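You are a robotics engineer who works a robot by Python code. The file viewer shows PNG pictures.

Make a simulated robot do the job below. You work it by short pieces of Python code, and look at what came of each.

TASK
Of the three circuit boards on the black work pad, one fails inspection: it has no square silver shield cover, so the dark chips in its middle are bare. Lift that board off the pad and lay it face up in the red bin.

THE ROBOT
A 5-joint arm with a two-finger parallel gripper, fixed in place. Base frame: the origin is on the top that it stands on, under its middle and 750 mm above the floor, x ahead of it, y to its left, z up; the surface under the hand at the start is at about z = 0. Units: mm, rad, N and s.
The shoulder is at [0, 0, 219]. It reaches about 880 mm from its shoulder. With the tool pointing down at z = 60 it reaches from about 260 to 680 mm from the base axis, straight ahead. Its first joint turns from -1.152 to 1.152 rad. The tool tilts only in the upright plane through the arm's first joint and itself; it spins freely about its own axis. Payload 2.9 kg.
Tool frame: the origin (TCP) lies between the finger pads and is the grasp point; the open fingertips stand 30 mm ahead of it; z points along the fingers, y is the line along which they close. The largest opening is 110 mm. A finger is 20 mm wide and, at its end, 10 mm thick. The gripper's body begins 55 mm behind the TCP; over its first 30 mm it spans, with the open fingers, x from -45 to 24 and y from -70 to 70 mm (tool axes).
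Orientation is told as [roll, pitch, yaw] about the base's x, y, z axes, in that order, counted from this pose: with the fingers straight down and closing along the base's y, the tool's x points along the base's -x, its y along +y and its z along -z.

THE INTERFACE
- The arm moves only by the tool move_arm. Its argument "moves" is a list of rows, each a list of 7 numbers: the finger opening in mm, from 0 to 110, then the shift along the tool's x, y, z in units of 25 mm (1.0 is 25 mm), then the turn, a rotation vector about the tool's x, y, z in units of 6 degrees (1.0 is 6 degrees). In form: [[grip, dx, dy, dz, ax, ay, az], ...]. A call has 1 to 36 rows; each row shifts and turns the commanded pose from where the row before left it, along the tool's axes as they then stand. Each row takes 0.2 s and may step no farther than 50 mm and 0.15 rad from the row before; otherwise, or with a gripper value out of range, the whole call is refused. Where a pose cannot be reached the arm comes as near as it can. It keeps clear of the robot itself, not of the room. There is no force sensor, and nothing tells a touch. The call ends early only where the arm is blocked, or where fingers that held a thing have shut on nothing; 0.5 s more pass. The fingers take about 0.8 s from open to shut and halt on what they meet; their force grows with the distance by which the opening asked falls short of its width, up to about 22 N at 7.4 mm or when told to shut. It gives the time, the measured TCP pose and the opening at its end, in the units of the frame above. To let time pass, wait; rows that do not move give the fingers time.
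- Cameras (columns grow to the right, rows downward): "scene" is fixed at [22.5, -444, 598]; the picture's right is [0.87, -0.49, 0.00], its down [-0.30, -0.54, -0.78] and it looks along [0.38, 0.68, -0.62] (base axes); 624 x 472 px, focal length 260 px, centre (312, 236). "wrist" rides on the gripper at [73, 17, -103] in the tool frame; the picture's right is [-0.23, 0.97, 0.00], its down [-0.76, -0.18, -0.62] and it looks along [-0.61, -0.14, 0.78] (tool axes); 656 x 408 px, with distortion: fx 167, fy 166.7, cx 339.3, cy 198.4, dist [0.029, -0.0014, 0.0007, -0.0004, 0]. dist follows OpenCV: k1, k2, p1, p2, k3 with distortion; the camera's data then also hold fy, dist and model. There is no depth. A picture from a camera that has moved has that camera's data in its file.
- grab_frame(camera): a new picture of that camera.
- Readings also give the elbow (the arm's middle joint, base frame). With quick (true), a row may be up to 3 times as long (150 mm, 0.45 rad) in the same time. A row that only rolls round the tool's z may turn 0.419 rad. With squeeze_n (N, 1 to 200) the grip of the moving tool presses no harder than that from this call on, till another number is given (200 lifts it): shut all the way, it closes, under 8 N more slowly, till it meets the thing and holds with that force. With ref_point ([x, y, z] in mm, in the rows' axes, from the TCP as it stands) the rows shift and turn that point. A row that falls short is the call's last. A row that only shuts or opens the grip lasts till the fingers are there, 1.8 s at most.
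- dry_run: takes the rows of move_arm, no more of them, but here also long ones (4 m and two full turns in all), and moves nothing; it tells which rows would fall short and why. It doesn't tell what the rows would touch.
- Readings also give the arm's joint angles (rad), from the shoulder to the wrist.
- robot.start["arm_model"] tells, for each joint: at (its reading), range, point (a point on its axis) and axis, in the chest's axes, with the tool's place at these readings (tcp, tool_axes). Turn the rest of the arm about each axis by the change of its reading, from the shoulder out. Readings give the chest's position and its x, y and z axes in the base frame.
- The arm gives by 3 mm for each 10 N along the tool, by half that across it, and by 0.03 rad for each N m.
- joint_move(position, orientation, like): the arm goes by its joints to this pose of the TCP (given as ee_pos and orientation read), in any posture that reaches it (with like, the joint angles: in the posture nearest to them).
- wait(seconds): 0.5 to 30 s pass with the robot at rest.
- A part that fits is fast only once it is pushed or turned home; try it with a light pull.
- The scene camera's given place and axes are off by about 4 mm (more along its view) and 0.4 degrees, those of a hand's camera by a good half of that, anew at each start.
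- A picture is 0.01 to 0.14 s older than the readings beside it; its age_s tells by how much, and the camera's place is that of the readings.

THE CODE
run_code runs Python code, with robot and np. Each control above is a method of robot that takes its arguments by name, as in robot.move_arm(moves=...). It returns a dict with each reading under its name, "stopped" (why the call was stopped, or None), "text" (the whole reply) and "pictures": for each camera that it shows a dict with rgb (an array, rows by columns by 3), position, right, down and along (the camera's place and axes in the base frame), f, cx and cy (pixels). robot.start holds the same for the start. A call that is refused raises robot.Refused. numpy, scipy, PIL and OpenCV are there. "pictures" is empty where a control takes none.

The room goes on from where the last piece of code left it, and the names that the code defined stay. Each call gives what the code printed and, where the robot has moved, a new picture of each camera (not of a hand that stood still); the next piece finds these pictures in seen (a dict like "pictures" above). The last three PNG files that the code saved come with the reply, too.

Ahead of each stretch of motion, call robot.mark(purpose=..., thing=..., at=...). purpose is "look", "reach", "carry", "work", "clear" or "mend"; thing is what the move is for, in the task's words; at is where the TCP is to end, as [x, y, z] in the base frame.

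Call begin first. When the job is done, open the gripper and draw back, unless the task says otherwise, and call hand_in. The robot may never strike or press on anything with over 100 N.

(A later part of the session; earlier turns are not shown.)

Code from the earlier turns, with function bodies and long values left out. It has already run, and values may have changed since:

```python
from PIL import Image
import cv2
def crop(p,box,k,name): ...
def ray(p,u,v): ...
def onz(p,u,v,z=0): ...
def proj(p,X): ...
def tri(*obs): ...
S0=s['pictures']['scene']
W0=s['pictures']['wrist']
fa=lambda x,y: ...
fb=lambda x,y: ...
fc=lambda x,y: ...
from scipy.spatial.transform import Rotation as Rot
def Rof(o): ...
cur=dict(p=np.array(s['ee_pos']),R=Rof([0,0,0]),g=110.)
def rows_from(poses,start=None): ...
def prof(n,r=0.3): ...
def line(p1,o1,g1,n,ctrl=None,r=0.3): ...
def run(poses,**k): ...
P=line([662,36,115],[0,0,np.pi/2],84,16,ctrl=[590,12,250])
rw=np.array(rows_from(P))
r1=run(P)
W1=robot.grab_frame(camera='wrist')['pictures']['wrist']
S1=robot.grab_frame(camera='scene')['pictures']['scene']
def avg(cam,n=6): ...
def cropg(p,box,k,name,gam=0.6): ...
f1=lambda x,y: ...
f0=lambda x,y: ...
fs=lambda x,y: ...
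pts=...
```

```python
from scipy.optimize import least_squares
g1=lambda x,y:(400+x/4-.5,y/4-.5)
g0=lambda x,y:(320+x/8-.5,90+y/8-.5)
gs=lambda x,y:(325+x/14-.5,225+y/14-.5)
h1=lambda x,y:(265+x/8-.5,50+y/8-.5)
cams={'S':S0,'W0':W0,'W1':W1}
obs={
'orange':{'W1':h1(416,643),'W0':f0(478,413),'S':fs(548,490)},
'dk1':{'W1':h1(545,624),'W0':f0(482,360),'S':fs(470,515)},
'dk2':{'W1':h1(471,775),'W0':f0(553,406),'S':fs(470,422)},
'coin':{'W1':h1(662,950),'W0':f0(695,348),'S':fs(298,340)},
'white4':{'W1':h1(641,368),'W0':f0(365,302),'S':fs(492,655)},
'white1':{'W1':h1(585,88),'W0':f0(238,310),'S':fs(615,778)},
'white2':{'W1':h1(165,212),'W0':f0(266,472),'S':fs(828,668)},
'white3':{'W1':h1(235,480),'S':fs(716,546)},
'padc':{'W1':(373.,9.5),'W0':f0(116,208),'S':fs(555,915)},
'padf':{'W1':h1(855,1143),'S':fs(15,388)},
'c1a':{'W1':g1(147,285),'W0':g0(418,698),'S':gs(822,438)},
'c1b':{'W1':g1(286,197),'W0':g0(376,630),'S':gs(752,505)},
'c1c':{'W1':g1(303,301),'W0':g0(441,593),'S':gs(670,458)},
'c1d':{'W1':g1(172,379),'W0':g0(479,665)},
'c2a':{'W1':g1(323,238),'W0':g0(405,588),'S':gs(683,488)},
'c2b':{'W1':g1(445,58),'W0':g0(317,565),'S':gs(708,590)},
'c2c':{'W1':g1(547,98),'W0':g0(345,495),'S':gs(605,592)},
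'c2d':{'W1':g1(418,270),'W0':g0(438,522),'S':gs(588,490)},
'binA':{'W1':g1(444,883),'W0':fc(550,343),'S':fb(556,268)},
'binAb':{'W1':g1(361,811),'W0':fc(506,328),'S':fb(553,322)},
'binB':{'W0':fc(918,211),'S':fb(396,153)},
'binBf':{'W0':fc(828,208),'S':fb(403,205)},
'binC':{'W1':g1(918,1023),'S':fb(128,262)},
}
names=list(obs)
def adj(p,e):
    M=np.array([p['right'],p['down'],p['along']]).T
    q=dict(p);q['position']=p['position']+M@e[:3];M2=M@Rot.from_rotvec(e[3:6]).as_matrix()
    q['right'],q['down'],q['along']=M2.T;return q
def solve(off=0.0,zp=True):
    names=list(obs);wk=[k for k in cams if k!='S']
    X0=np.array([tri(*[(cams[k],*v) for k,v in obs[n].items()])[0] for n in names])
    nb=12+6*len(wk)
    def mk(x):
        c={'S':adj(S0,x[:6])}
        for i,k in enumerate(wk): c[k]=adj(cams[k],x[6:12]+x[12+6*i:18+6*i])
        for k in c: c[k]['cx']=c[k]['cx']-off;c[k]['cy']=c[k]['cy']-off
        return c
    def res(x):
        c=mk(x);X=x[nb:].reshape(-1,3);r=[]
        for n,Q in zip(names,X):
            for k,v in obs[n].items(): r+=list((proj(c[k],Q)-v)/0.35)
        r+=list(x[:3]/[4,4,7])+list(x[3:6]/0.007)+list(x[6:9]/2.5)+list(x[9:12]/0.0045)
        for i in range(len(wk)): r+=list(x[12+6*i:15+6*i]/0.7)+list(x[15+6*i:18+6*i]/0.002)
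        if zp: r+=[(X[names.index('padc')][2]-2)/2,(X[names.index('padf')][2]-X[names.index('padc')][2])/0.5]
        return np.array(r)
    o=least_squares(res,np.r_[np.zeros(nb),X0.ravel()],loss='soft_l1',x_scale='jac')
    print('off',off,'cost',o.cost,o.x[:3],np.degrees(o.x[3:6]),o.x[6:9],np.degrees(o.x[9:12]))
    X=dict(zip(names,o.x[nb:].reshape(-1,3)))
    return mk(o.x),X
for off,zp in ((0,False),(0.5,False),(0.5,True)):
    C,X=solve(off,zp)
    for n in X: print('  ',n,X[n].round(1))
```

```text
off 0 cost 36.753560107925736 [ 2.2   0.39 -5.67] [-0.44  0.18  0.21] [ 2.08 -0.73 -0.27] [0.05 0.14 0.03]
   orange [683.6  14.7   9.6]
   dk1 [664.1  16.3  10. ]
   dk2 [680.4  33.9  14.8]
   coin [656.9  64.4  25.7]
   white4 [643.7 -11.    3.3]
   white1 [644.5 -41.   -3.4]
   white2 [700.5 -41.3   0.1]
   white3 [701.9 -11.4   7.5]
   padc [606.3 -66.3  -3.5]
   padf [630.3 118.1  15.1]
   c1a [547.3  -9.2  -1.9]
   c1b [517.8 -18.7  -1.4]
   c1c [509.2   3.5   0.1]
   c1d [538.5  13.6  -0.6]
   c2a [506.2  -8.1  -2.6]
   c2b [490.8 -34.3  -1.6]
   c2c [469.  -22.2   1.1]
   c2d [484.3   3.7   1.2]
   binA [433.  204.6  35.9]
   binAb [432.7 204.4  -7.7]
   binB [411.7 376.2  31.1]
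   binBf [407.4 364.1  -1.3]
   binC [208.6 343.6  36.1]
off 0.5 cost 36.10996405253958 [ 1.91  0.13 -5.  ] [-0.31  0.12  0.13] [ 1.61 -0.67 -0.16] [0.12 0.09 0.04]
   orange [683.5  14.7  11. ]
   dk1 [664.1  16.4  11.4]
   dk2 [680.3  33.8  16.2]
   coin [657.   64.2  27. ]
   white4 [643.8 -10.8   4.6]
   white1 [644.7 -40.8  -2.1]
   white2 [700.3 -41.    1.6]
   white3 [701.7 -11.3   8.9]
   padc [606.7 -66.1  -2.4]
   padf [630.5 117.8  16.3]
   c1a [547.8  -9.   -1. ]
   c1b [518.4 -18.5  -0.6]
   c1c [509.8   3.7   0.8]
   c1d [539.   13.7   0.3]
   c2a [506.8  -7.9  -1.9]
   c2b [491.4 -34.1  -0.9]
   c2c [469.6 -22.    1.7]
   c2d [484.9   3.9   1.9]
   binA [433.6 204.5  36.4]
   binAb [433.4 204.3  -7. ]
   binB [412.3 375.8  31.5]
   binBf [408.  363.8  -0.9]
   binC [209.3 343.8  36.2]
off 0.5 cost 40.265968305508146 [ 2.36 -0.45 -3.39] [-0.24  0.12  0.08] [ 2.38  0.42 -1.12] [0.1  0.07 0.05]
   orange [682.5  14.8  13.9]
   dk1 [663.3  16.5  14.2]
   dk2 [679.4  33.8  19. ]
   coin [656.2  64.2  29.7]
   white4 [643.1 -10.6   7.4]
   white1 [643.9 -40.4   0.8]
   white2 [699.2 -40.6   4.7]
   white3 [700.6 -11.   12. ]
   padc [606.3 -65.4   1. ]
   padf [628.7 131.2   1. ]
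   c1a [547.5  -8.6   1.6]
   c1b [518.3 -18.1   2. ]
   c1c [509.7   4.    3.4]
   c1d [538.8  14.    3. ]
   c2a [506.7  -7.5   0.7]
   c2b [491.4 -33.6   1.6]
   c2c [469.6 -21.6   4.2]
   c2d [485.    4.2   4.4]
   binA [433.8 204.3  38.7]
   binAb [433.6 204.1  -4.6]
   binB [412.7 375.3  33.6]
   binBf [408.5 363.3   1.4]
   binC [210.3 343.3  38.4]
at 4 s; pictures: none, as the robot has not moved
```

```python
obs['padf']={'W1':(51,71),'S':fa(930,405)}
C,X=solve(0.5,True)
for n in X: print('  ',n,X[n].round(1))
# finger overlay
Rt=Rof(r1['orientation']);pt=np.array(r1['ee_pos'])
im=cv2.resize(W1['rgb'][130:250,220:460],None,fx=5,fy=5,interpolation=cv2.INTER_CUBIC)
for sg in (1,-1):
  for x in (-10,10):
    for y in (43,53):
      for cam,col in ((W1,(255,0,0)),(C['W1'],(255,255,0))):
        u=proj(cam,pt+Rt@[x,sg*y,30]);cv2.circle(im,(int((u[0]+.5-220)*5),int((u[1]+.5-130)*5)),3,col,-1)
Image.fromarray(im).save('a.png')
def rect(p,zf,x0,x1,y0,y1,k,name,gam=0.6):
    xs,ys=np.meshgrid(np.arange(x0,x1,1/k),np.arange(y1,y0,-1/k));Pn=np.stack([xs,ys,zf(xs,ys)],-1).reshape(-1,3)-p['position']
    c=Pn@np.array([p['right'],p['down'],p['along']]).T
    K=np.array([[p['f'],0,p['cx']],[0,p.get('fy',p['f']),p['cy']],[0,0,1]])
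    uv=cv2.projectPoints(c,np.zeros(3),np.zeros(3),K,np.array(p.get('dist',np.zeros(5))))[0].reshape(*xs.shape,2).astype(np.float32)
    im=cv2.remap((255*(p['rgb']/255.)**gam).astype(np.uint8),uv[...,0],uv[...,1],cv2.INTER_CUBIC)
    for x in range(int(np.ceil(x0/20)*20),x1,20):
        cv2.line(im,(int((x-x0)*k),0),(int((x-x0)*k),im.shape[0]),(255,255,0),1);cv2.putText(im,str(x),(int((x-x0)*k)+2,12),0,.4,(255,255,0))
    for y in range(int(np.ceil(y0/20)*20),y1,20):
        cv2.line(im,(0,int((y1-y)*k)),(im.shape[1],int((y1-y)*k)),(255,255,0),1);cv2.putText(im,str(y),(2,int((y1-y)*k)-2),0,.4,(255,255,0))
    Image.fromarray(im).save(name)
rect(C['W1'],lambda x,y:11.5+(y-15)*0.24,610,800,-60,140,5,'b.png')
```

```text
off 0.5 cost 20.894012786602175 [ 1.89 -1.1  -3.96] [-0.28  0.15  0.15] [ 2.05  0.44 -1.39] [0.08 0.1  0.02]
   orange [682.9  14.9  13.5]
   dk1 [663.6  16.6  13.9]
   dk2 [679.7  34.   18.7]
   coin [656.5  64.3  29.5]
   white4 [643.4 -10.6   7. ]
   white1 [644.2 -40.4   0.4]
   white2 [699.8 -40.6   4. ]
   white3 [701.2 -10.9  11.2]
   padc [606.5 -65.6   0.6]
   padf [923.3 -91.    0.6]
   c1a [547.6  -8.8   1.4]
   c1b [518.3 -18.3   1.9]
   c1c [509.7   3.9   3.3]
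   c1d [538.8  13.9   2.8]
   c2a [506.7  -7.7   0.6]
   c2b [491.4 -33.9   1.5]
   c2c [469.6 -21.8   4.1]
   c2d [484.9   4.    4.4]
   binA [433.6 204.2  38.9]
   binAb [433.4 203.9  -4.4]
   binB [411.8 373.3  35.2]
   binBf [407.7 361.7   2.9]
   binC [210.2 342.6  39. ]
at 4 s; pictures: a.png, b.png
```

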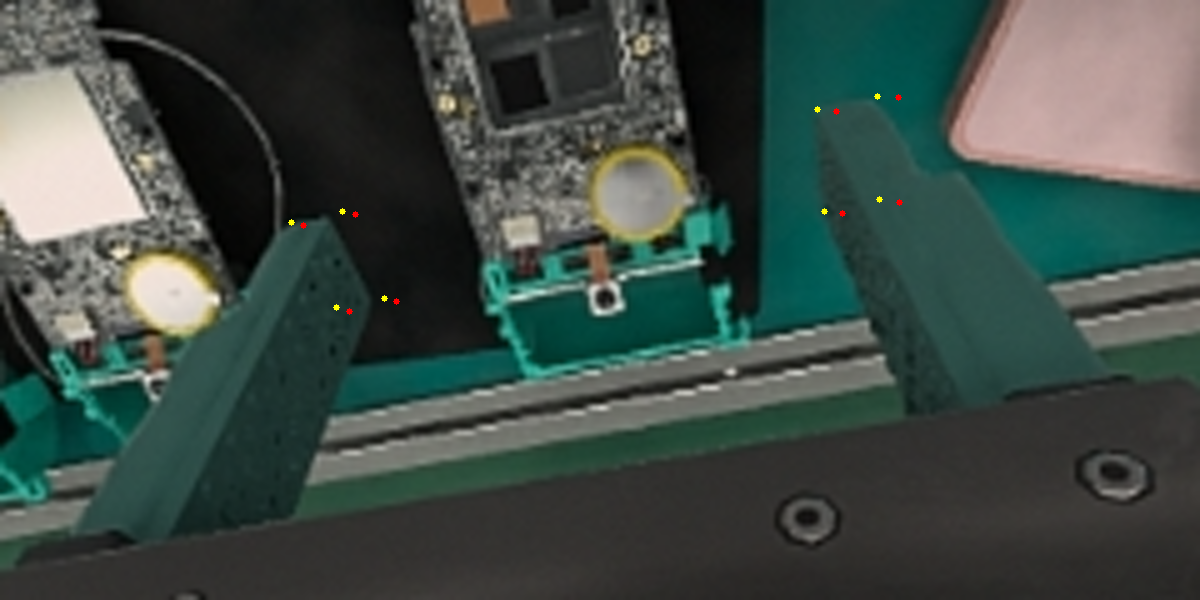

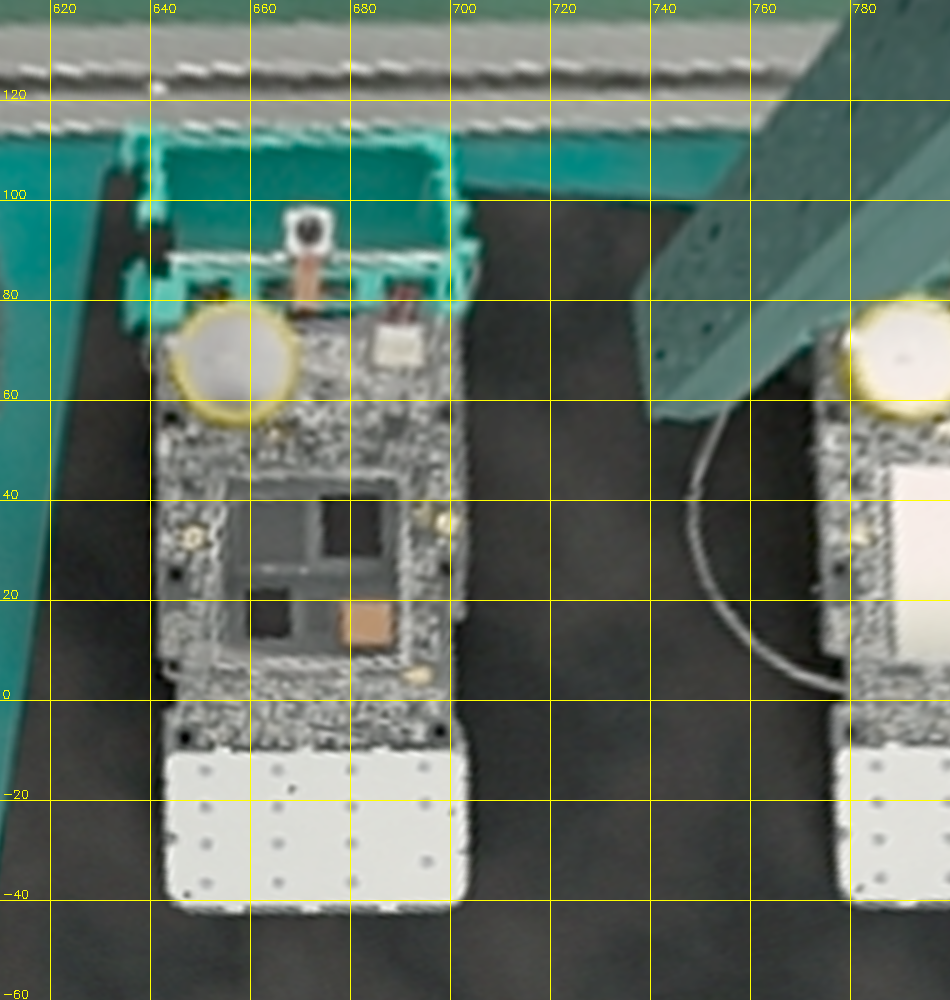

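```python
P=line([670,46,37.5],[0,0,np.pi/2+0.005],84,9,ctrl=[670,46,85])
print(robot.dry_run(moves=rows_from(P))['text'])
robot.mark(purpose='reach',thing='circuit board without a shield cover',at=[671,46,37])
r2=run(P)
W2=robot.grab_frame(camera='wrist')['pictures']['wrist'];S2=robot.grab_frame(camera='scene')['pictures']['scene']
cropg(W2,(200,0,480,250),4,'a.png');cropg(S2,(360,180,460,275),10,'b.png')
```

```text
every row is in reach
time_s: 5.9
ee_pos: [670.9, 47.8, 36.7]
orientation: [-0.001, 0.001, 1.58]
gripper_width: 86.1
joint angles: [-0.072, 1.292, 0.0, 0.504, 0.0, 1.347, -1.508]
elbow: [330.5, 24.2, 286.4]
joints allow a turn about the tool's z of: [4.363, -1.396]
chest position: [0.4, -0.4, 220.1]
chest axes: [[1.0, 0.0, 0.0], [0.0, 1.0, 0.0], [0.0, 0.0, 1.0]]
at 6 s; pictures: scene, wrist, a.png, b.png
```

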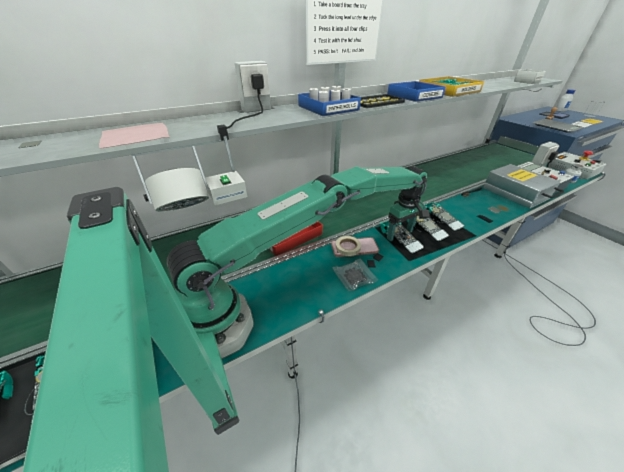

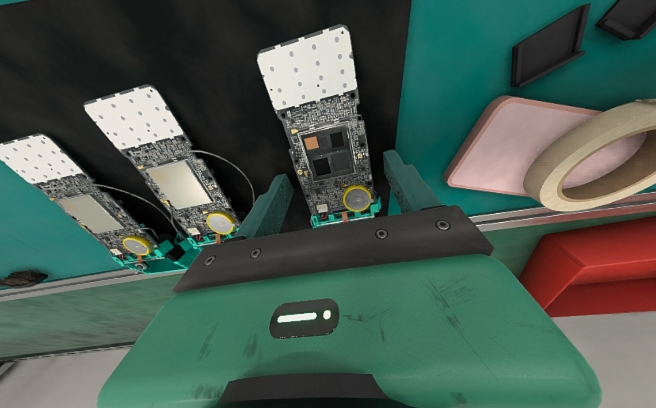

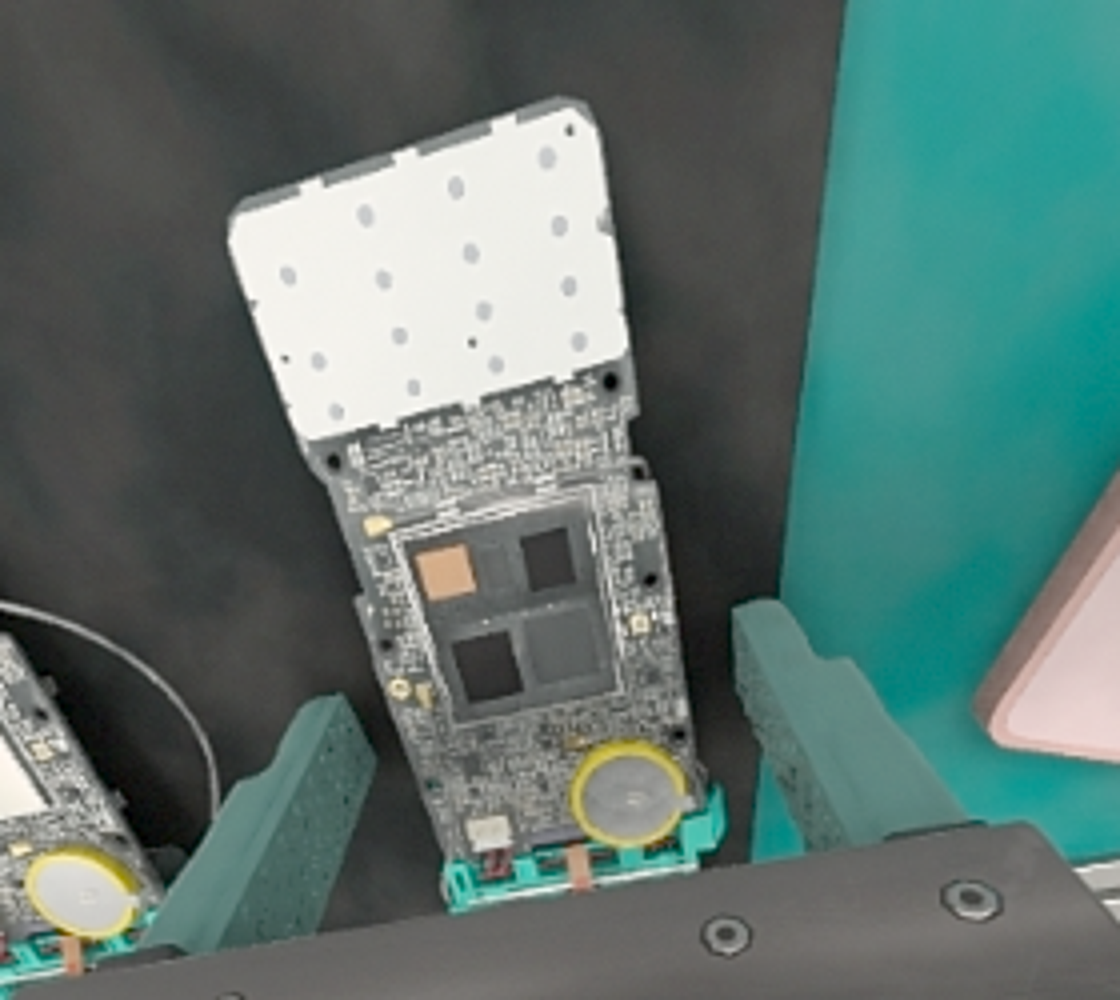

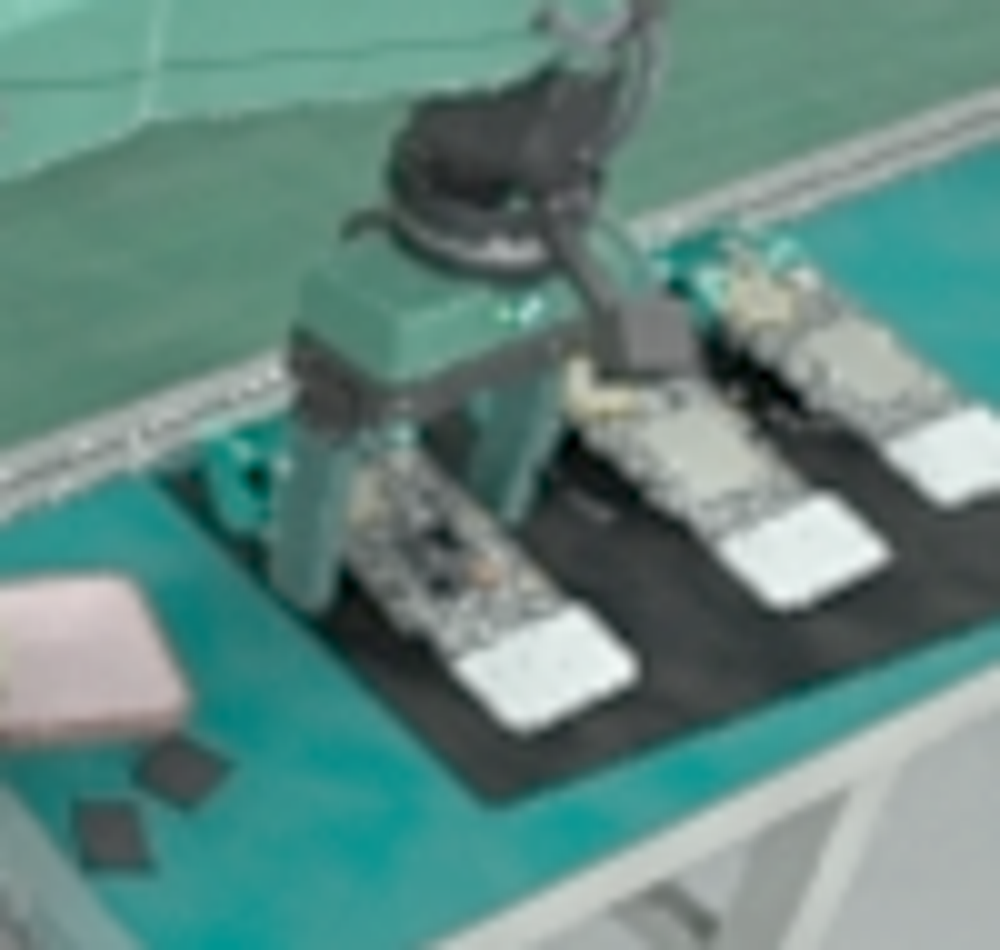

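```python
h2=lambda x,y:(200+x/4-.5,y/4-.5)
cams['W2']=W2
obs['orange']['W2']=h2(445,572);obs['dk1']['W2']=h2(548,560);obs['dk2']['W2']=h2(488,668);obs['coin']['W2']=h2(629,796)
obs['hA']={'W1':h1(620,399),'W2':h2(610,381)}
obs['hB']={'W1':h1(275,500),'W2':h2(333,461)}
obs['hC']={'W1':h1(680,653),'W2':h2(650,579)}
obs['hD']={'W1':h1(339,742),'W2':h2(385,645)}
obs['hE']={'W1':h1(724,865),'W2':h2(679,735)}
obs['hF']={'W1':h1(398,940),'W2':h2(432,784)}
obs['d1']={'W1':h1(538,141),'W2':h2(547,158)}
obs['d2']={'W1':h1(228,276),'W2':h2(288,275)}
obs['c1a']['W2']=(511.5,48);obs['c1b']['W2']=(589,2);obs['c1d']['W2']=(513,87.5)
obs['binA']['W2']=(570,283)
C,X=solve(0.5,True)
for n in X: print('  ',n,X[n].round(1))
```

```text
off 0.5 cost 94.5873829223093 [ 2.71 -1.76  1.08] [-0.3   0.14  0.12] [3.84 0.45 0.12] [0.15 0.02 0.01]
   orange [681.1  15.1  15. ]
   dk1 [661.6  16.8  15.6]
   dk2 [677.7  33.8  20.1]
   coin [654.8  63.9  30.7]
   white4 [641.9 -10.1   8.3]
   white1 [642.7 -39.7   1.8]
   white2 [697.6 -39.9   5.4]
   white3 [699.  -10.6  12.6]
   padc [605.3 -64.5   1.6]
   padf [919.6 -90.2   1.7]
   c1a [547.1  -8.    1.7]
   c1b [518.2 -18.3   4. ]
   c1c [509.5   4.4   4.1]
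   c1d [538.5  14.3   2.8]
   c2a [506.5  -7.    1.5]
   c2b [491.3 -32.9   2.3]
   c2c [469.7 -21.    4.8]
   c2d [484.9   4.7   5.1]
   binA [437.  208.5  34.6]
   binAb [433.8 203.6  -4.3]
   binB [413.7 375.2  33.3]
   binBf [409.3 363.1   1.2]
   binC [211.7 341.9  37.7]
   hA [645.4  -8.2  14. ]
   hB [694.9  -6.6  11.3]
   hC [643.5  24.8  15.5]
   hD [695.   23.8  22.4]
   hE [642.7  54.   26.4]
   hF [695.6  54.4  27.1]
   d1 [649.4 -36.    5.6]
   d2 [692.3 -31.9   5.6]
at 6 s; pictures: none, as the robot has not moved
```

```python
robot.mark(purpose='reach',thing='circuit board without a shield cover',at=[671,48,37])
r3=robot.move_arm(moves=[[0,0,0,0,0,0,0]],squeeze_n=15);cur['g']=0.;print(r3['text'])
W3=robot.grab_frame(camera='wrist')['pictures']['wrist']
cropg(W3,(200,0,480,250),4,'a.png')
```

```text
time_s: 7.0
ee_pos: [670.8, 47.7, 36.8]
orientation: [0.001, 0.001, 1.58]
gripper_width: 59.6
joint angles: [-0.07, 1.29, 0.0, 0.504, 0.0, 1.349, -1.508]
elbow: [330.5, 24.2, 286.4]
joints allow a turn about the tool's z of: [4.363, -1.396]
chest position: [0.4, -0.4, 220.1]
chest axes: [[1.0, 0.0, 0.0], [0.0, 1.0, 0.0], [0.0, 0.0, 1.0]]
at 7 s; pictures: scene, wrist, a.png
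```

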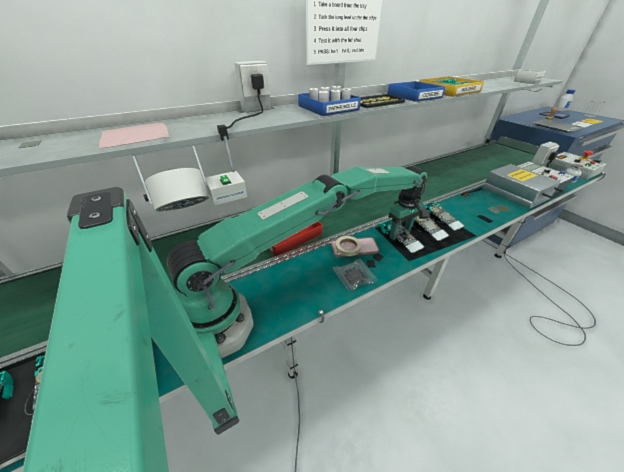

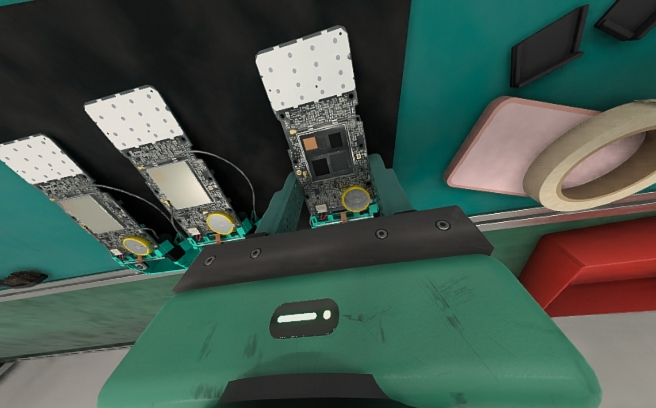

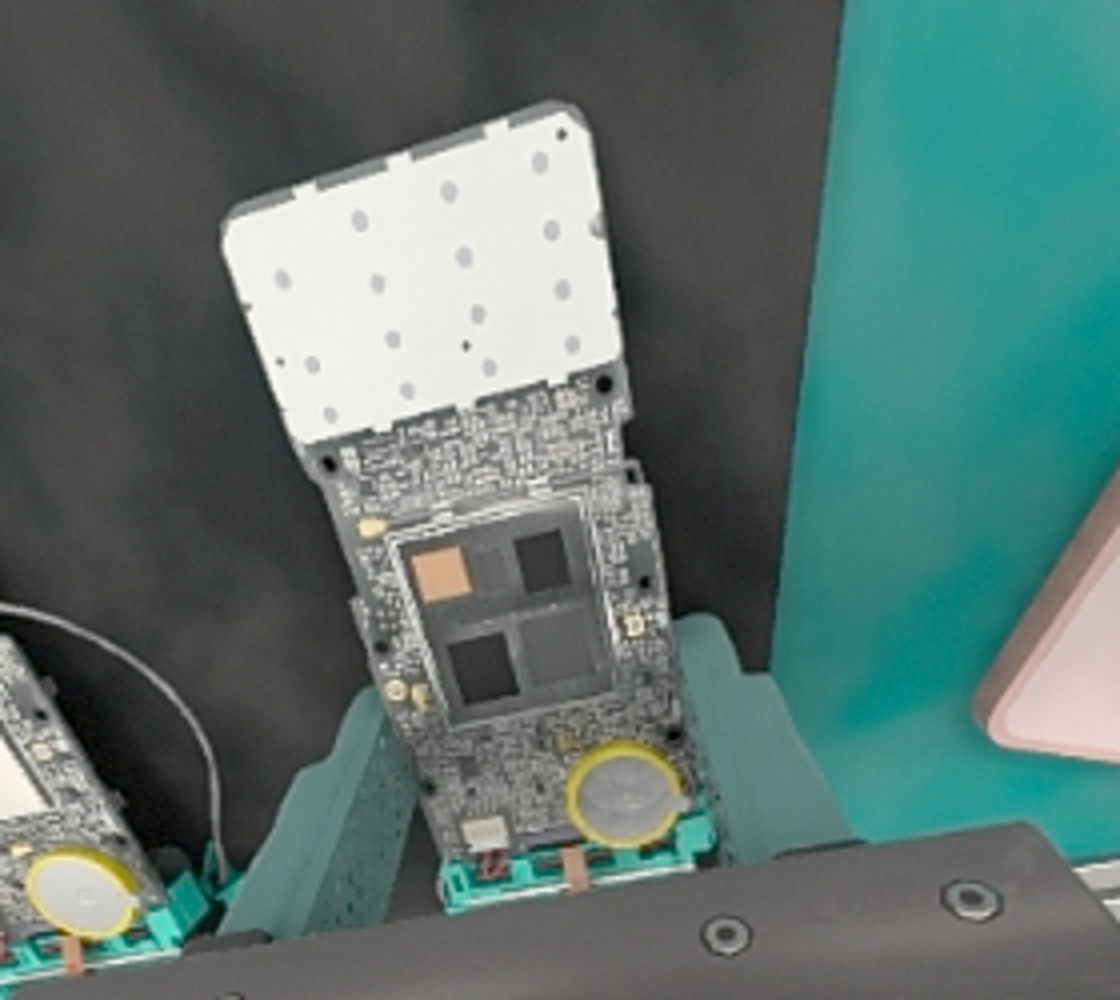

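```python
Sc=C['S']
D=onz(Sc,*fb(265,400),37);cs=np.array([X['binA'],X['binB'],X['binC'],D]);print(cs,cs.mean(0))
print('post base',onz(Sc,335,186,0),onz(C['W0'],578,183,0), 'far rail',onz(Sc,260,208,0))
for n,q in dict(tester=(246,197),tester2=(215,205),shelfedge=(228,138),shelfedge2=(330,120)).items():
    o,d=ray(Sc,*q);print(n,[(o+d*(y-o[1])/d[1]).round() for y in (250,300,350,400,450,500)])
cropg(S1,(110,60,400,270),4,'a.png',0.9)
cropg(W0,(460,0,656,300),4,'b.png',0.8)
```

```text
[[436.96 208.55  34.6 ]
 [413.66 375.24  33.27]
 [211.66 341.95  37.69]
 [234.09 180.05  37.  ]] [324.09 276.45  35.64]
post base [680.71 486.72   0.  ] [692.79 516.86   0.  ] far rail [294.  478.9   0. ]
tester [array([190., 250., 200.]), array([201., 300., 171.]), array([213., 350., 142.]), array([225., 400., 113.]), array([237., 450.,  85.]), array([249., 500.,  56.])]
tester2 [array([ 97., 250., 200.]), array([102., 300., 171.]), array([107., 350., 142.]), array([113., 400., 113.]), array([118., 450.,  85.]), array([123., 500.,  56.])]
shelfedge [array([171., 250., 378.]), array([181., 300., 362.]), array([192., 350., 346.]), array([202., 400., 330.]), array([213., 450., 315.]), array([223., 500., 299.])]
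shelfedge2 [array([481., 250., 382.]), array([513., 300., 366.]), array([546., 350., 351.]), array([579., 400., 335.]), array([612., 450., 319.]), array([644., 500., 304.])]
at 7 s; pictures: a.png, b.png
```

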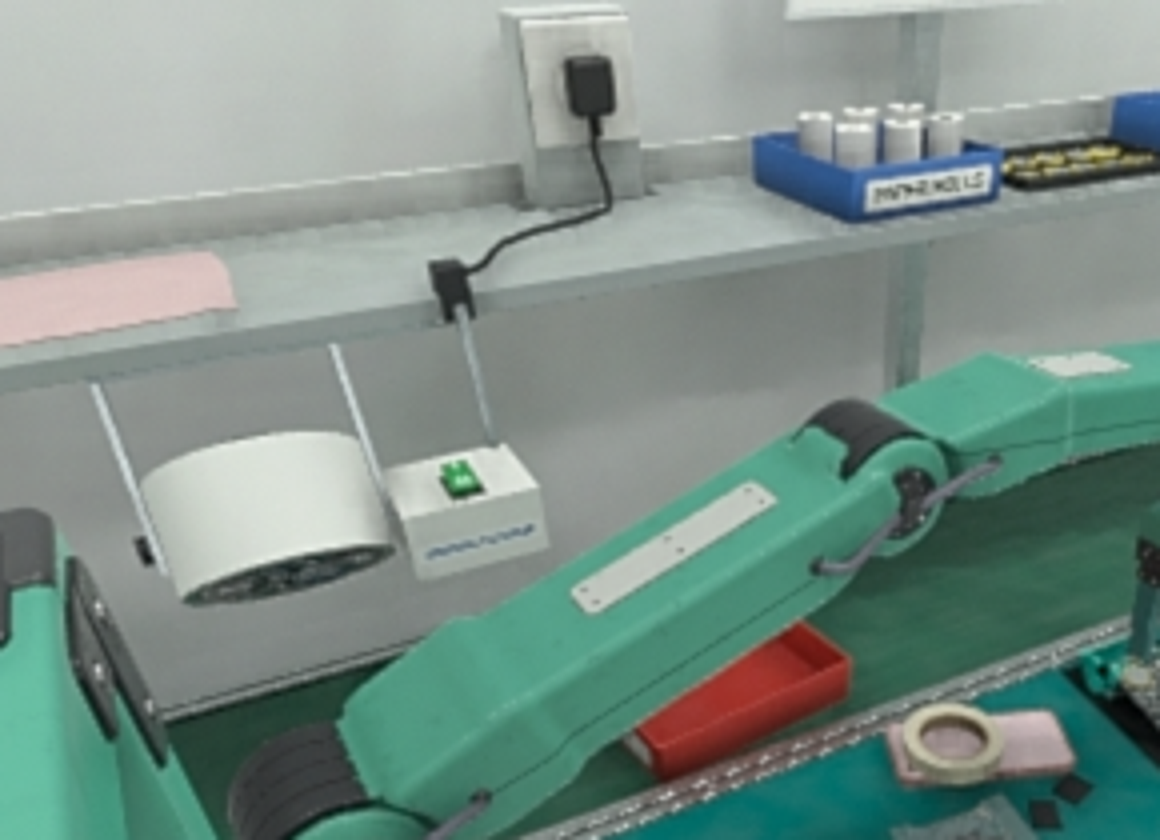

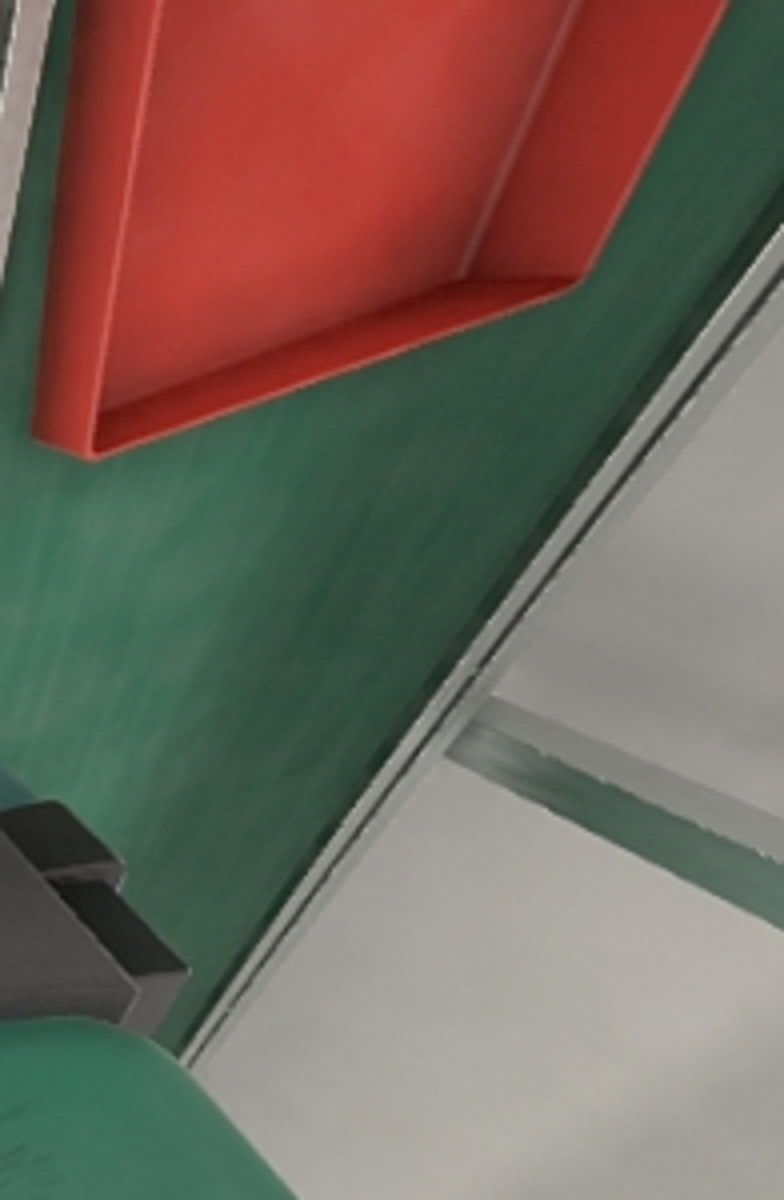

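```python
S3=robot.grab_frame(camera='scene')['pictures']['scene']
cropg(S3,(280,50,400,200),7,'a.png',1.0)
cropg(S3,(450,20,590,160),7,'b.png',1.0)
cropg(W3,(0,230,656,408),2,'c.png',0.6)
for n,q in dict(back=(228,111),lip=(228,101.5),ftop=(232,133),fbot=(232,138)).items():
    o,d=ray(Sc,*q);print(n,[(o+d*(y-o[1])/d[1]).round() for y in (250,300,350,400,490,530,570)])
```

```text
back [array([184., 250., 441.]), array([195., 300., 429.]), array([206., 350., 418.]), array([218., 400., 407.]), array([238., 490., 386.]), array([247., 530., 377.]), array([256., 570., 368.])]
lip [array([188., 250., 461.]), array([199., 300., 451.]), array([211., 350., 441.]), array([223., 400., 432.]), array([244., 490., 414.]), array([253., 530., 406.]), array([262., 570., 398.])]
ftop [array([183., 250., 389.]), array([195., 300., 374.]), array([206., 350., 358.]), array([217., 400., 343.]), array([238., 490., 316.]), array([247., 530., 304.]), array([256., 570., 292.])]
fbot [array([181., 250., 377.]), array([192., 300., 361.]), array([203., 350., 345.]), array([215., 400., 329.]), array([235., 490., 300.]), array([244., 530., 287.]), array([253., 570., 274.])]
at 7 s; pictures: a.png, b.png, c.png
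```

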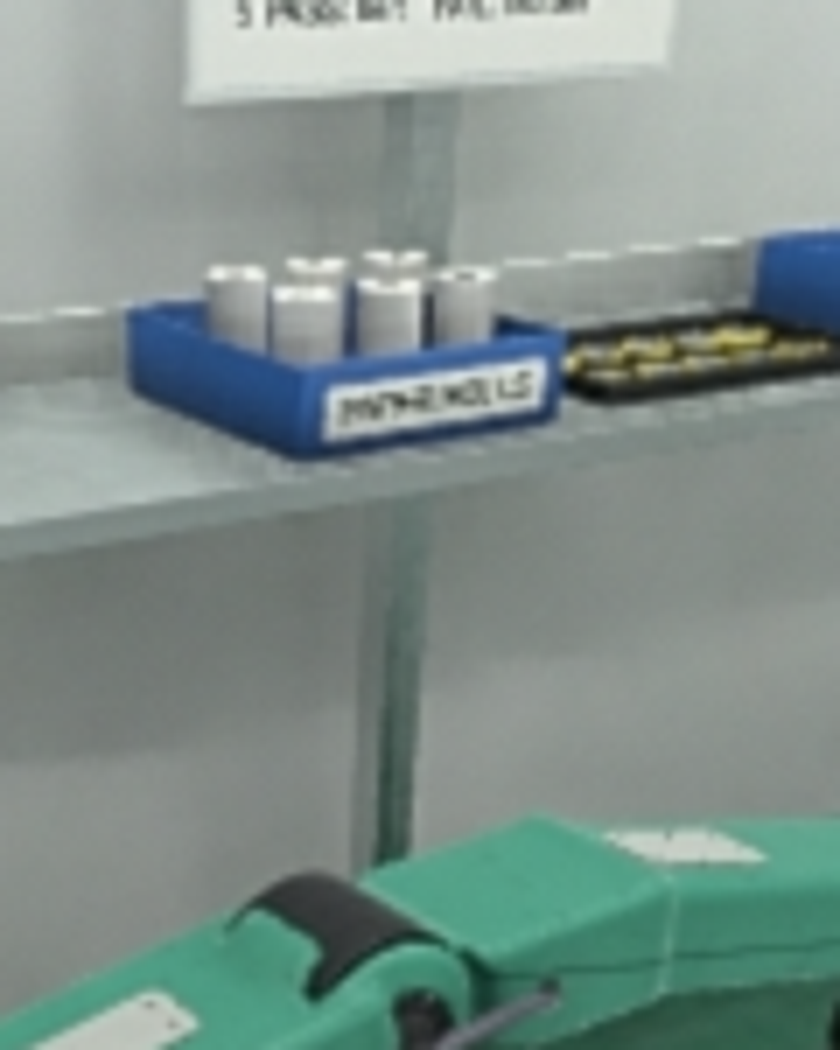

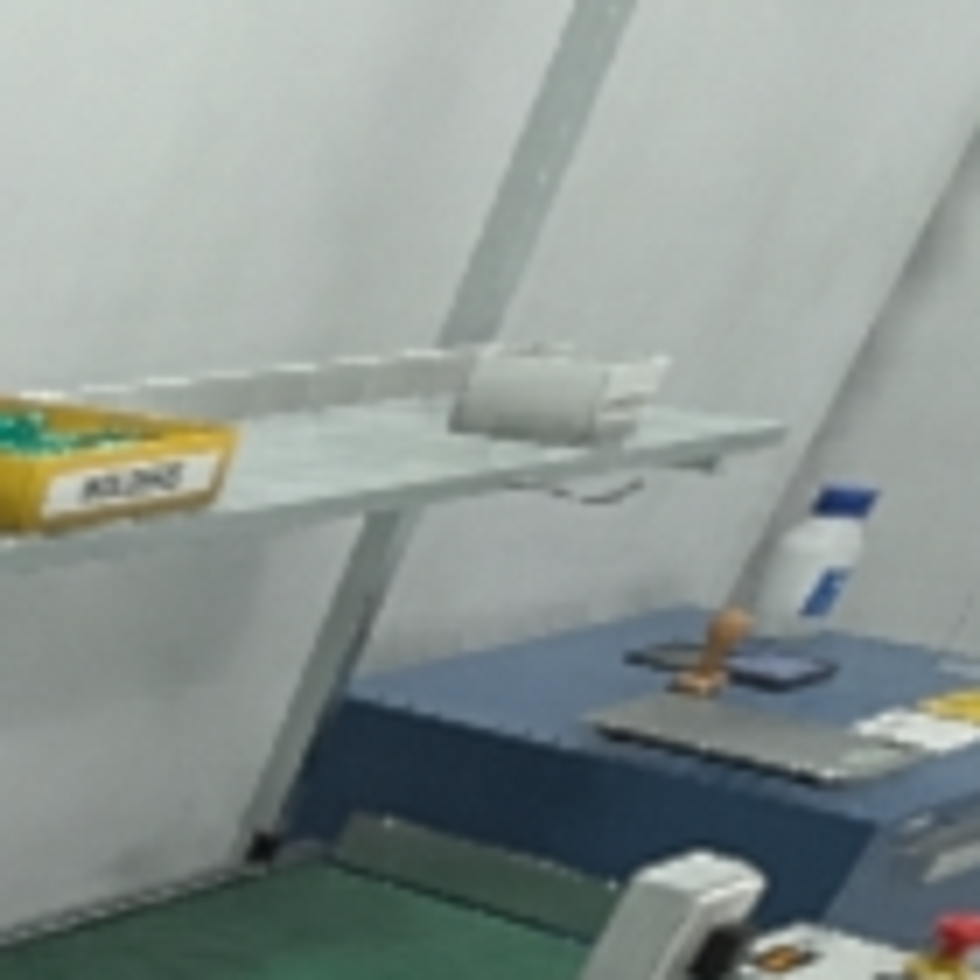

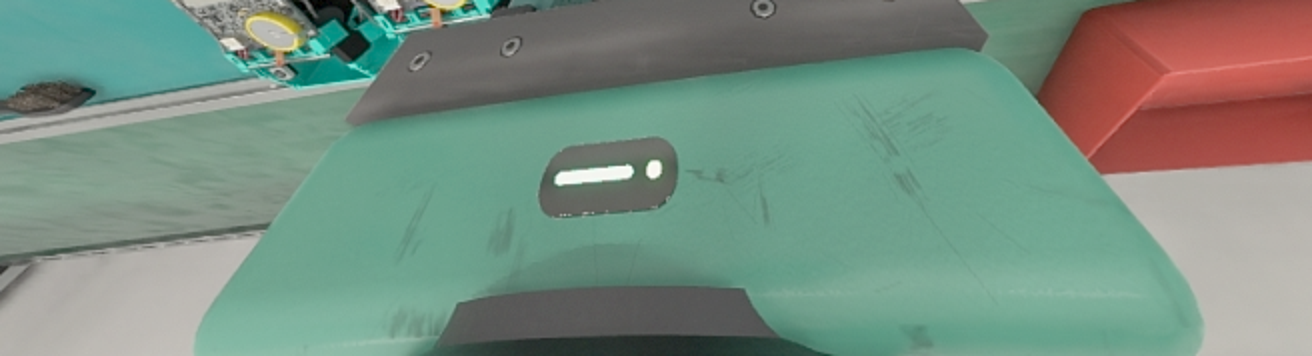

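```python
k=4;x0,y0=100,20
im=cv2.resize(S0['rgb'][y0:240,x0:420],None,fx=k,fy=k,interpolation=cv2.INTER_CUBIC)
def dot(im,cam,P,col,x0,y0,k):
    u=proj(cam,P);cv2.circle(im,(int((u[0]+.5-x0)*k),int((u[1]+.5-y0)*k)),3,col,-1)
E=np.array([43,-7,558.]);Wr=np.array([372,-60.2,484.5]);a=(Wr-E)/np.linalg.norm(Wr-E);side=np.array([0.16,0.987,0]);up=np.cross(a,side)
for t in np.linspace(0,1,11):
    Q=E+(Wr-E)*t
    dot(im,Sc,Q,(255,0,0),x0,y0,k)
    dot(im,Sc,Q+30*up+30*side,(255,255,0),x0,y0,k);dot(im,Sc,Q+30*up-30*side,(255,0,255),x0,y0,k);dot(im,Sc,Q-30*up-30*side,(0,0,255),x0,y0,k)
dot(im,Sc,W0['position'],(255,0,0),x0,y0,k);dot(im,Sc,W0['position']+[-30,0,0],(255,255,0),x0,y0,k)
Image.fromarray(im).save('a.png')
print('post',tri((Sc,332.5,184),(C['W0'],583,174.5)),onz(C['W0'],583,174.5,10),onz(C['W0'],571,188,10))
```

```text
post (array([605.9, 411.3,  66.4]), [6.6, 6.6]) [655.92 498.48  10.  ] [697.09 495.35  10.  ]
at 7 s; pictures: a.png
```

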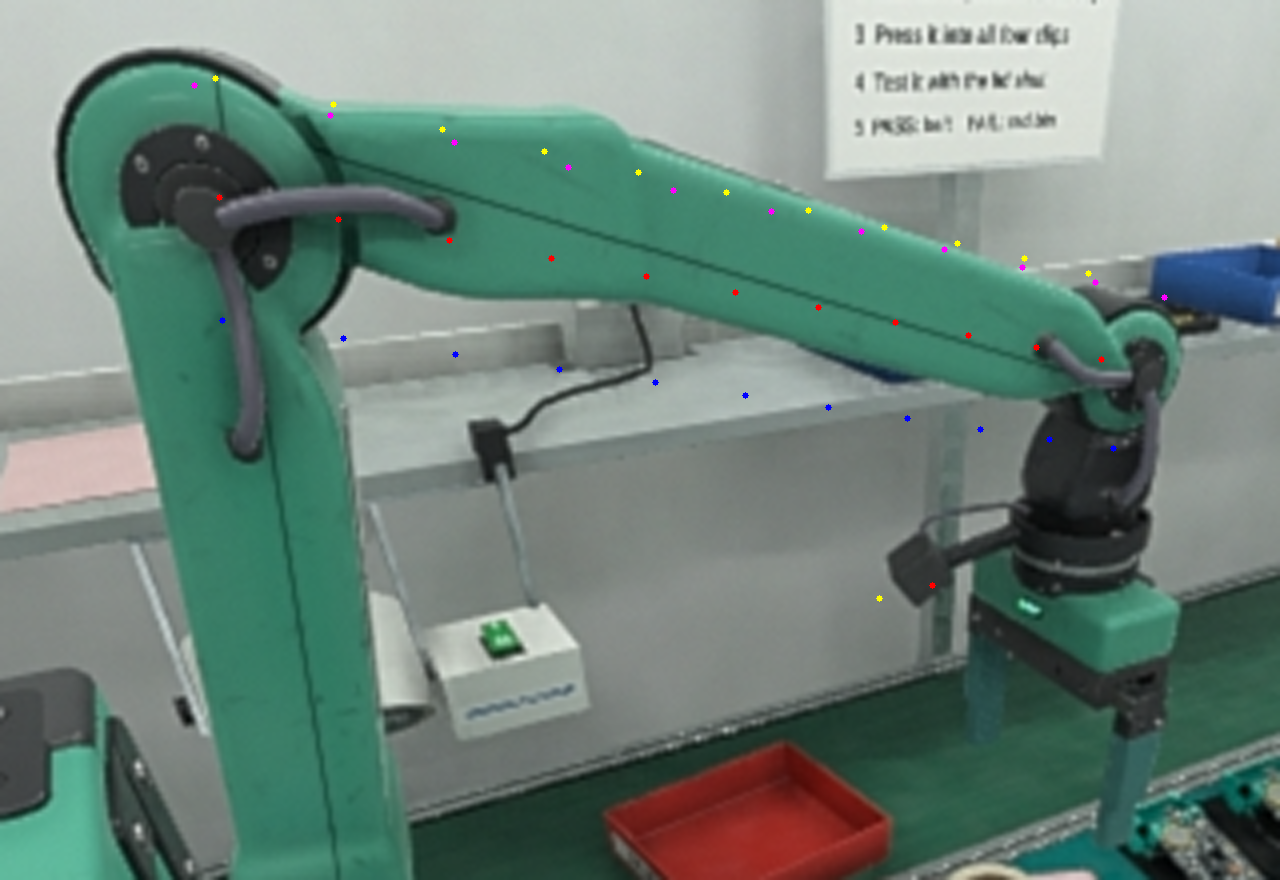

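```python
def clear(p):
    az=np.arctan2(p[1],p[0]);r=np.hypot(*p[:2]);w=np.array([r,p[2]+201-220]);d=np.linalg.norm(w)
    e=w/2+np.sqrt(max(341.3**2-d*d/4,0))*np.array([-w[1],w[0]])/d
    f=lambda q:np.array([q[0]*np.cos(az),q[0]*np.sin(az),q[1]+220])
    E,Wr=f(e),f(w);a=(Wr-E)/np.linalg.norm(Wr-E);side=np.array([-np.sin(az),np.cos(az),0]);up=np.cross(a,side)
    m=1e9
    for t in np.linspace(0,1.08,60):
        Q=E+(Wr-E)*t+np.interp(t,[0,.35,.7,1],[42,44,31,28])*up+34*side
        m=min(m,np.hypot(max(0,258-Q[1]),max(0,372-Q[2],Q[2]-388)))
    return round(m,1)
for z in (37,70,80,90,100,120): print(z,clear([335,258,z]),clear([345,255,z]),clear([333,276,z]),clear([370,220,z]))
def path(ctrl,o1,n,g1=None,u0=0.0,u1=1.0,r=0.25):
    from scipy.interpolate import BSpline
    c=np.vstack([cur['p'],np.array(ctrl,float)]);kk=min(3,len(c)-1)
    kn=np.r_[[0]*kk,np.linspace(0,1,len(c)-kk+1),[1]*kk];B=BSpline(kn,c,kk)(np.linspace(0,1,1000))
    L=np.r_[0,np.cumsum(np.linalg.norm(np.diff(B,axis=0),axis=1))];L/=L[-1]
    a=Rot.from_matrix(cur['R'].T@Rof(o1)).as_rotvec();out=[]
    tt=np.r_[0,prof(200,0.15)]
    for u in prof(n,r):
        q=np.array([np.interp(u,L,B[:,i]) for i in range(3)]);v=np.interp(np.clip((u-u0)/(u1-u0),0,1),np.linspace(0,1,201),tt)
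        out.append((q,cur['R']@Rot.from_rotvec(a*v).as_matrix(),cur['g'] if g1 is None else g1))
    return out
Pc=path([[669,46,80],[662,48,112],[590,90,116],[430,205,100],[338,258,88]],[0,0,0.15],22,u0=0.1,u1=0.98)
rw=np.array(rows_from(Pc));print(np.linalg.norm(rw[:,1:4],axis=1).max()*25,np.radians(np.abs(rw[:,6]).max()*6))
for q in Pc: print(q[0].round(),clear(q[0]))
print(robot.dry_run(moves=rw.tolist())['text'])
```

```text
37 13.7 16.2 1.4 42.3
70 7.4 9.7 0.0 35.3
80 4.2 6.5 0.0 32.1
90 1.7 2.9 0.0 28.6
100 0.0 0.4 0.0 24.7
120 0.0 0.0 0.0 15.9
27.18596787541741 0.1152065551708871
[670.  46.  40.] 200.4
[670.  46.  47.] 199.1
[669.  46.  60.] 196.0
[667.  47.  77.] 188.2
[660.  50.  97.] 178.3
[639.  62. 110.] 164.0
[616.  76. 113.] 149.3
[593.  91. 113.] 134.7
[571. 106. 112.] 120.3
[548. 121. 110.] 106.4
[526. 137. 109.] 93.0
[504. 152. 107.] 79.9
[481. 167. 105.] 67.2
[459. 182. 102.] 55.0
[436. 197. 100.] 43.5
[414. 212.  97.] 32.6
[391. 226.  95.] 22.2
[372. 238.  92.] 14.5
[357. 247.  90.] 8.7
[346. 253.  89.] 4.5
[340. 257.  88.] 3.1
[338. 258.  88.] 2.0
every row is in reach
at 7 s; pictures: scene, wrist
```

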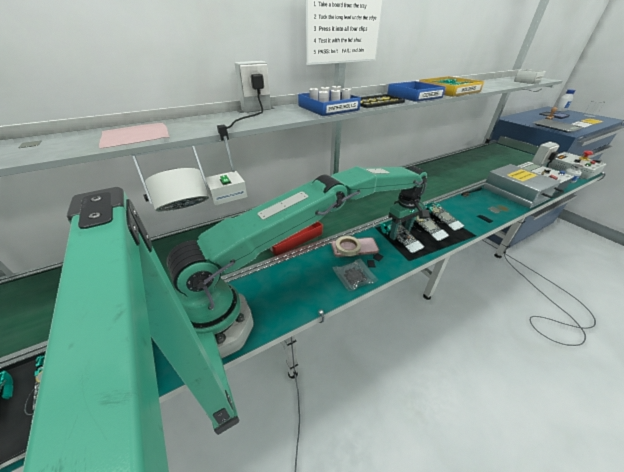

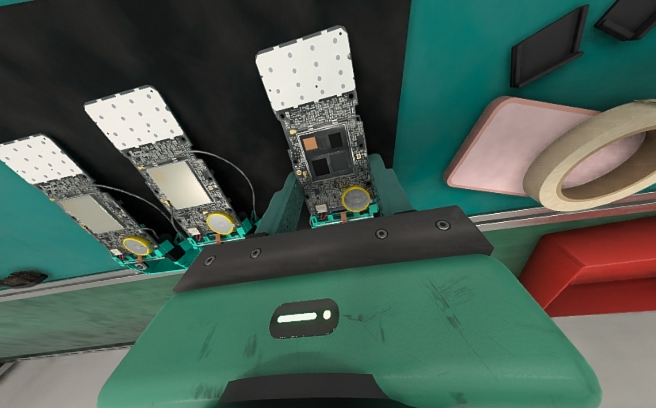

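```python
def rectv(p,y,x0,x1,z0,z1,k):
    xs,zs=np.meshgrid(np.arange(x0,x1,1/k),np.arange(z1,z0,-1/k));Pn=np.stack([xs,np.full_like(xs,y),zs],-1)-p['position']
    c=Pn@np.array([p['right'],p['down'],p['along']]).T
    u=(p['cx']+p['f']*c[...,0]/c[...,2]).astype(np.float32);v=(p['cy']+p['f']*c[...,1]/c[...,2]).astype(np.float32)
    return cv2.remap(S3['rgb'],u,v,cv2.INTER_LINEAR),zs[:,0]
for xa,xb in((110,190),(390,480)):
    im,zs=rectv(Sc,492,xa,xb,280,430,0.5)
    print([(int(z),int(v)) for z,v in zip(zs,im.mean((1,2)))])
print(Sc['position'])
def armpts(p,tilt=0):
    az=np.arctan2(p[1],p[0]);r=np.hypot(*p[:2]);w=np.array([r-201*np.sin(tilt),p[2]+201*np.cos(tilt)-220]);d=np.linalg.norm(w)
    e=w/2+np.sqrt(max(341.3**2-d*d/4,0))*np.array([-w[1],w[0]])/d
    f=lambda q:np.array([q[0]*np.cos(az),q[0]*np.sin(az),q[1]+220])
    E,Wr=f(e),f(w);a=(Wr-E)/np.linalg.norm(Wr-E);side=np.array([-np.sin(az),np.cos(az),0]);return E,Wr,side,np.cross(a,side)
k=8;x0,y0=300,125
im=cv2.resize(S1['rgb'][y0:215,x0:450],None,fx=k,fy=k,interpolation=cv2.INTER_CUBIC)
E,Wr,side,up=armpts(r1['ee_pos'])
for t in np.linspace(0.2,1,9):
    Q=E+(Wr-E)*t+np.interp(t,[0,.35,.7,1],[30,42,30,22])*up
    dot(im,Sc,Q+30*side,(255,255,0),x0,y0,k);dot(im,Sc,Q-30*side,(255,0,255),x0,y0,k)
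Image.fromarray(im).save('a.png')
rect(C['W0'],lambda x,y:0*x,400,800,100,560,2,'b.png')
rect(C['W1'],lambda x,y:0*x,100,600,100,560,2,'c.png')
```

```text
[(430, 175), (428, 175), (426, 174), (424, 174), (422, 173), (420, 173), (418, 178), (416, 190), (414, 185), (412, 164), (410, 155), (408, 154), (406, 153), (404, 152), (402, 150), (400, 147), (398, 144), (396, 140), (394, 137), (392, 134), (390, 131), (388, 129), (386, 131), (384, 145), (382, 156), (380, 159), (378, 159), (376, 159), (374, 159), (372, 161), (370, 166), (368, 171), (366, 173), (364, 173), (362, 173), (360, 173), (358, 173), (356, 174), (354, 175), (352, 176), (350, 177), (348, 176), (346, 176), (344, 175), (342, 175), (340, 176), (338, 176), (336, 177), (334, 177), (332, 176), (330, 176), (328, 175), (326, 175), (324, 174), (322, 173), (320, 166), (318, 148), (316, 132), (314, 126), (312, 126), (310, 126), (308, 126), (306, 126), (304, 126), (302, 124), (300, 122), (298, 122), (296, 124), (294, 128), (292, 130), (290, 130), (288, 130), (286, 130), (284, 130), (282, 129)]
[(430, 169), (428, 169), (426, 168), (424, 167), (422, 167), (420, 169), (418, 174), (416, 185), (414, 173), (412, 151), (410, 142), (408, 139), (406, 139), (404, 138), (402, 136), (400, 135), (398, 132), (396, 130), (394, 128), (392, 126), (390, 125), (388, 123), (386, 126), (384, 137), (382, 145), (380, 147), (378, 147), (376, 151), (374, 155), (372, 157), (370, 159), (368, 162), (366, 165), (364, 166), (362, 169), (360, 171), (358, 173), (356, 174), (354, 174), (352, 175), (350, 175), (348, 175), (346, 175), (344, 175), (342, 175), (340, 175), (338, 175), (336, 176), (334, 177), (332, 177), (330, 178), (328, 179), (326, 180), (324, 180), (322, 178), (320, 170), (318, 152), (316, 137), (314, 132), (312, 131), (310, 132), (308, 133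), (306, 133), (304, 131), (302, 125), (300, 118), (298, 114), (296, 113), (294, 114), (292, 114), (290, 114), (288, 114), (286, 114), (284, 114), (282, 114)]
[  25.81 -443.63  598.71]
at 7 s; pictures: a.png, b.png, c.png
```

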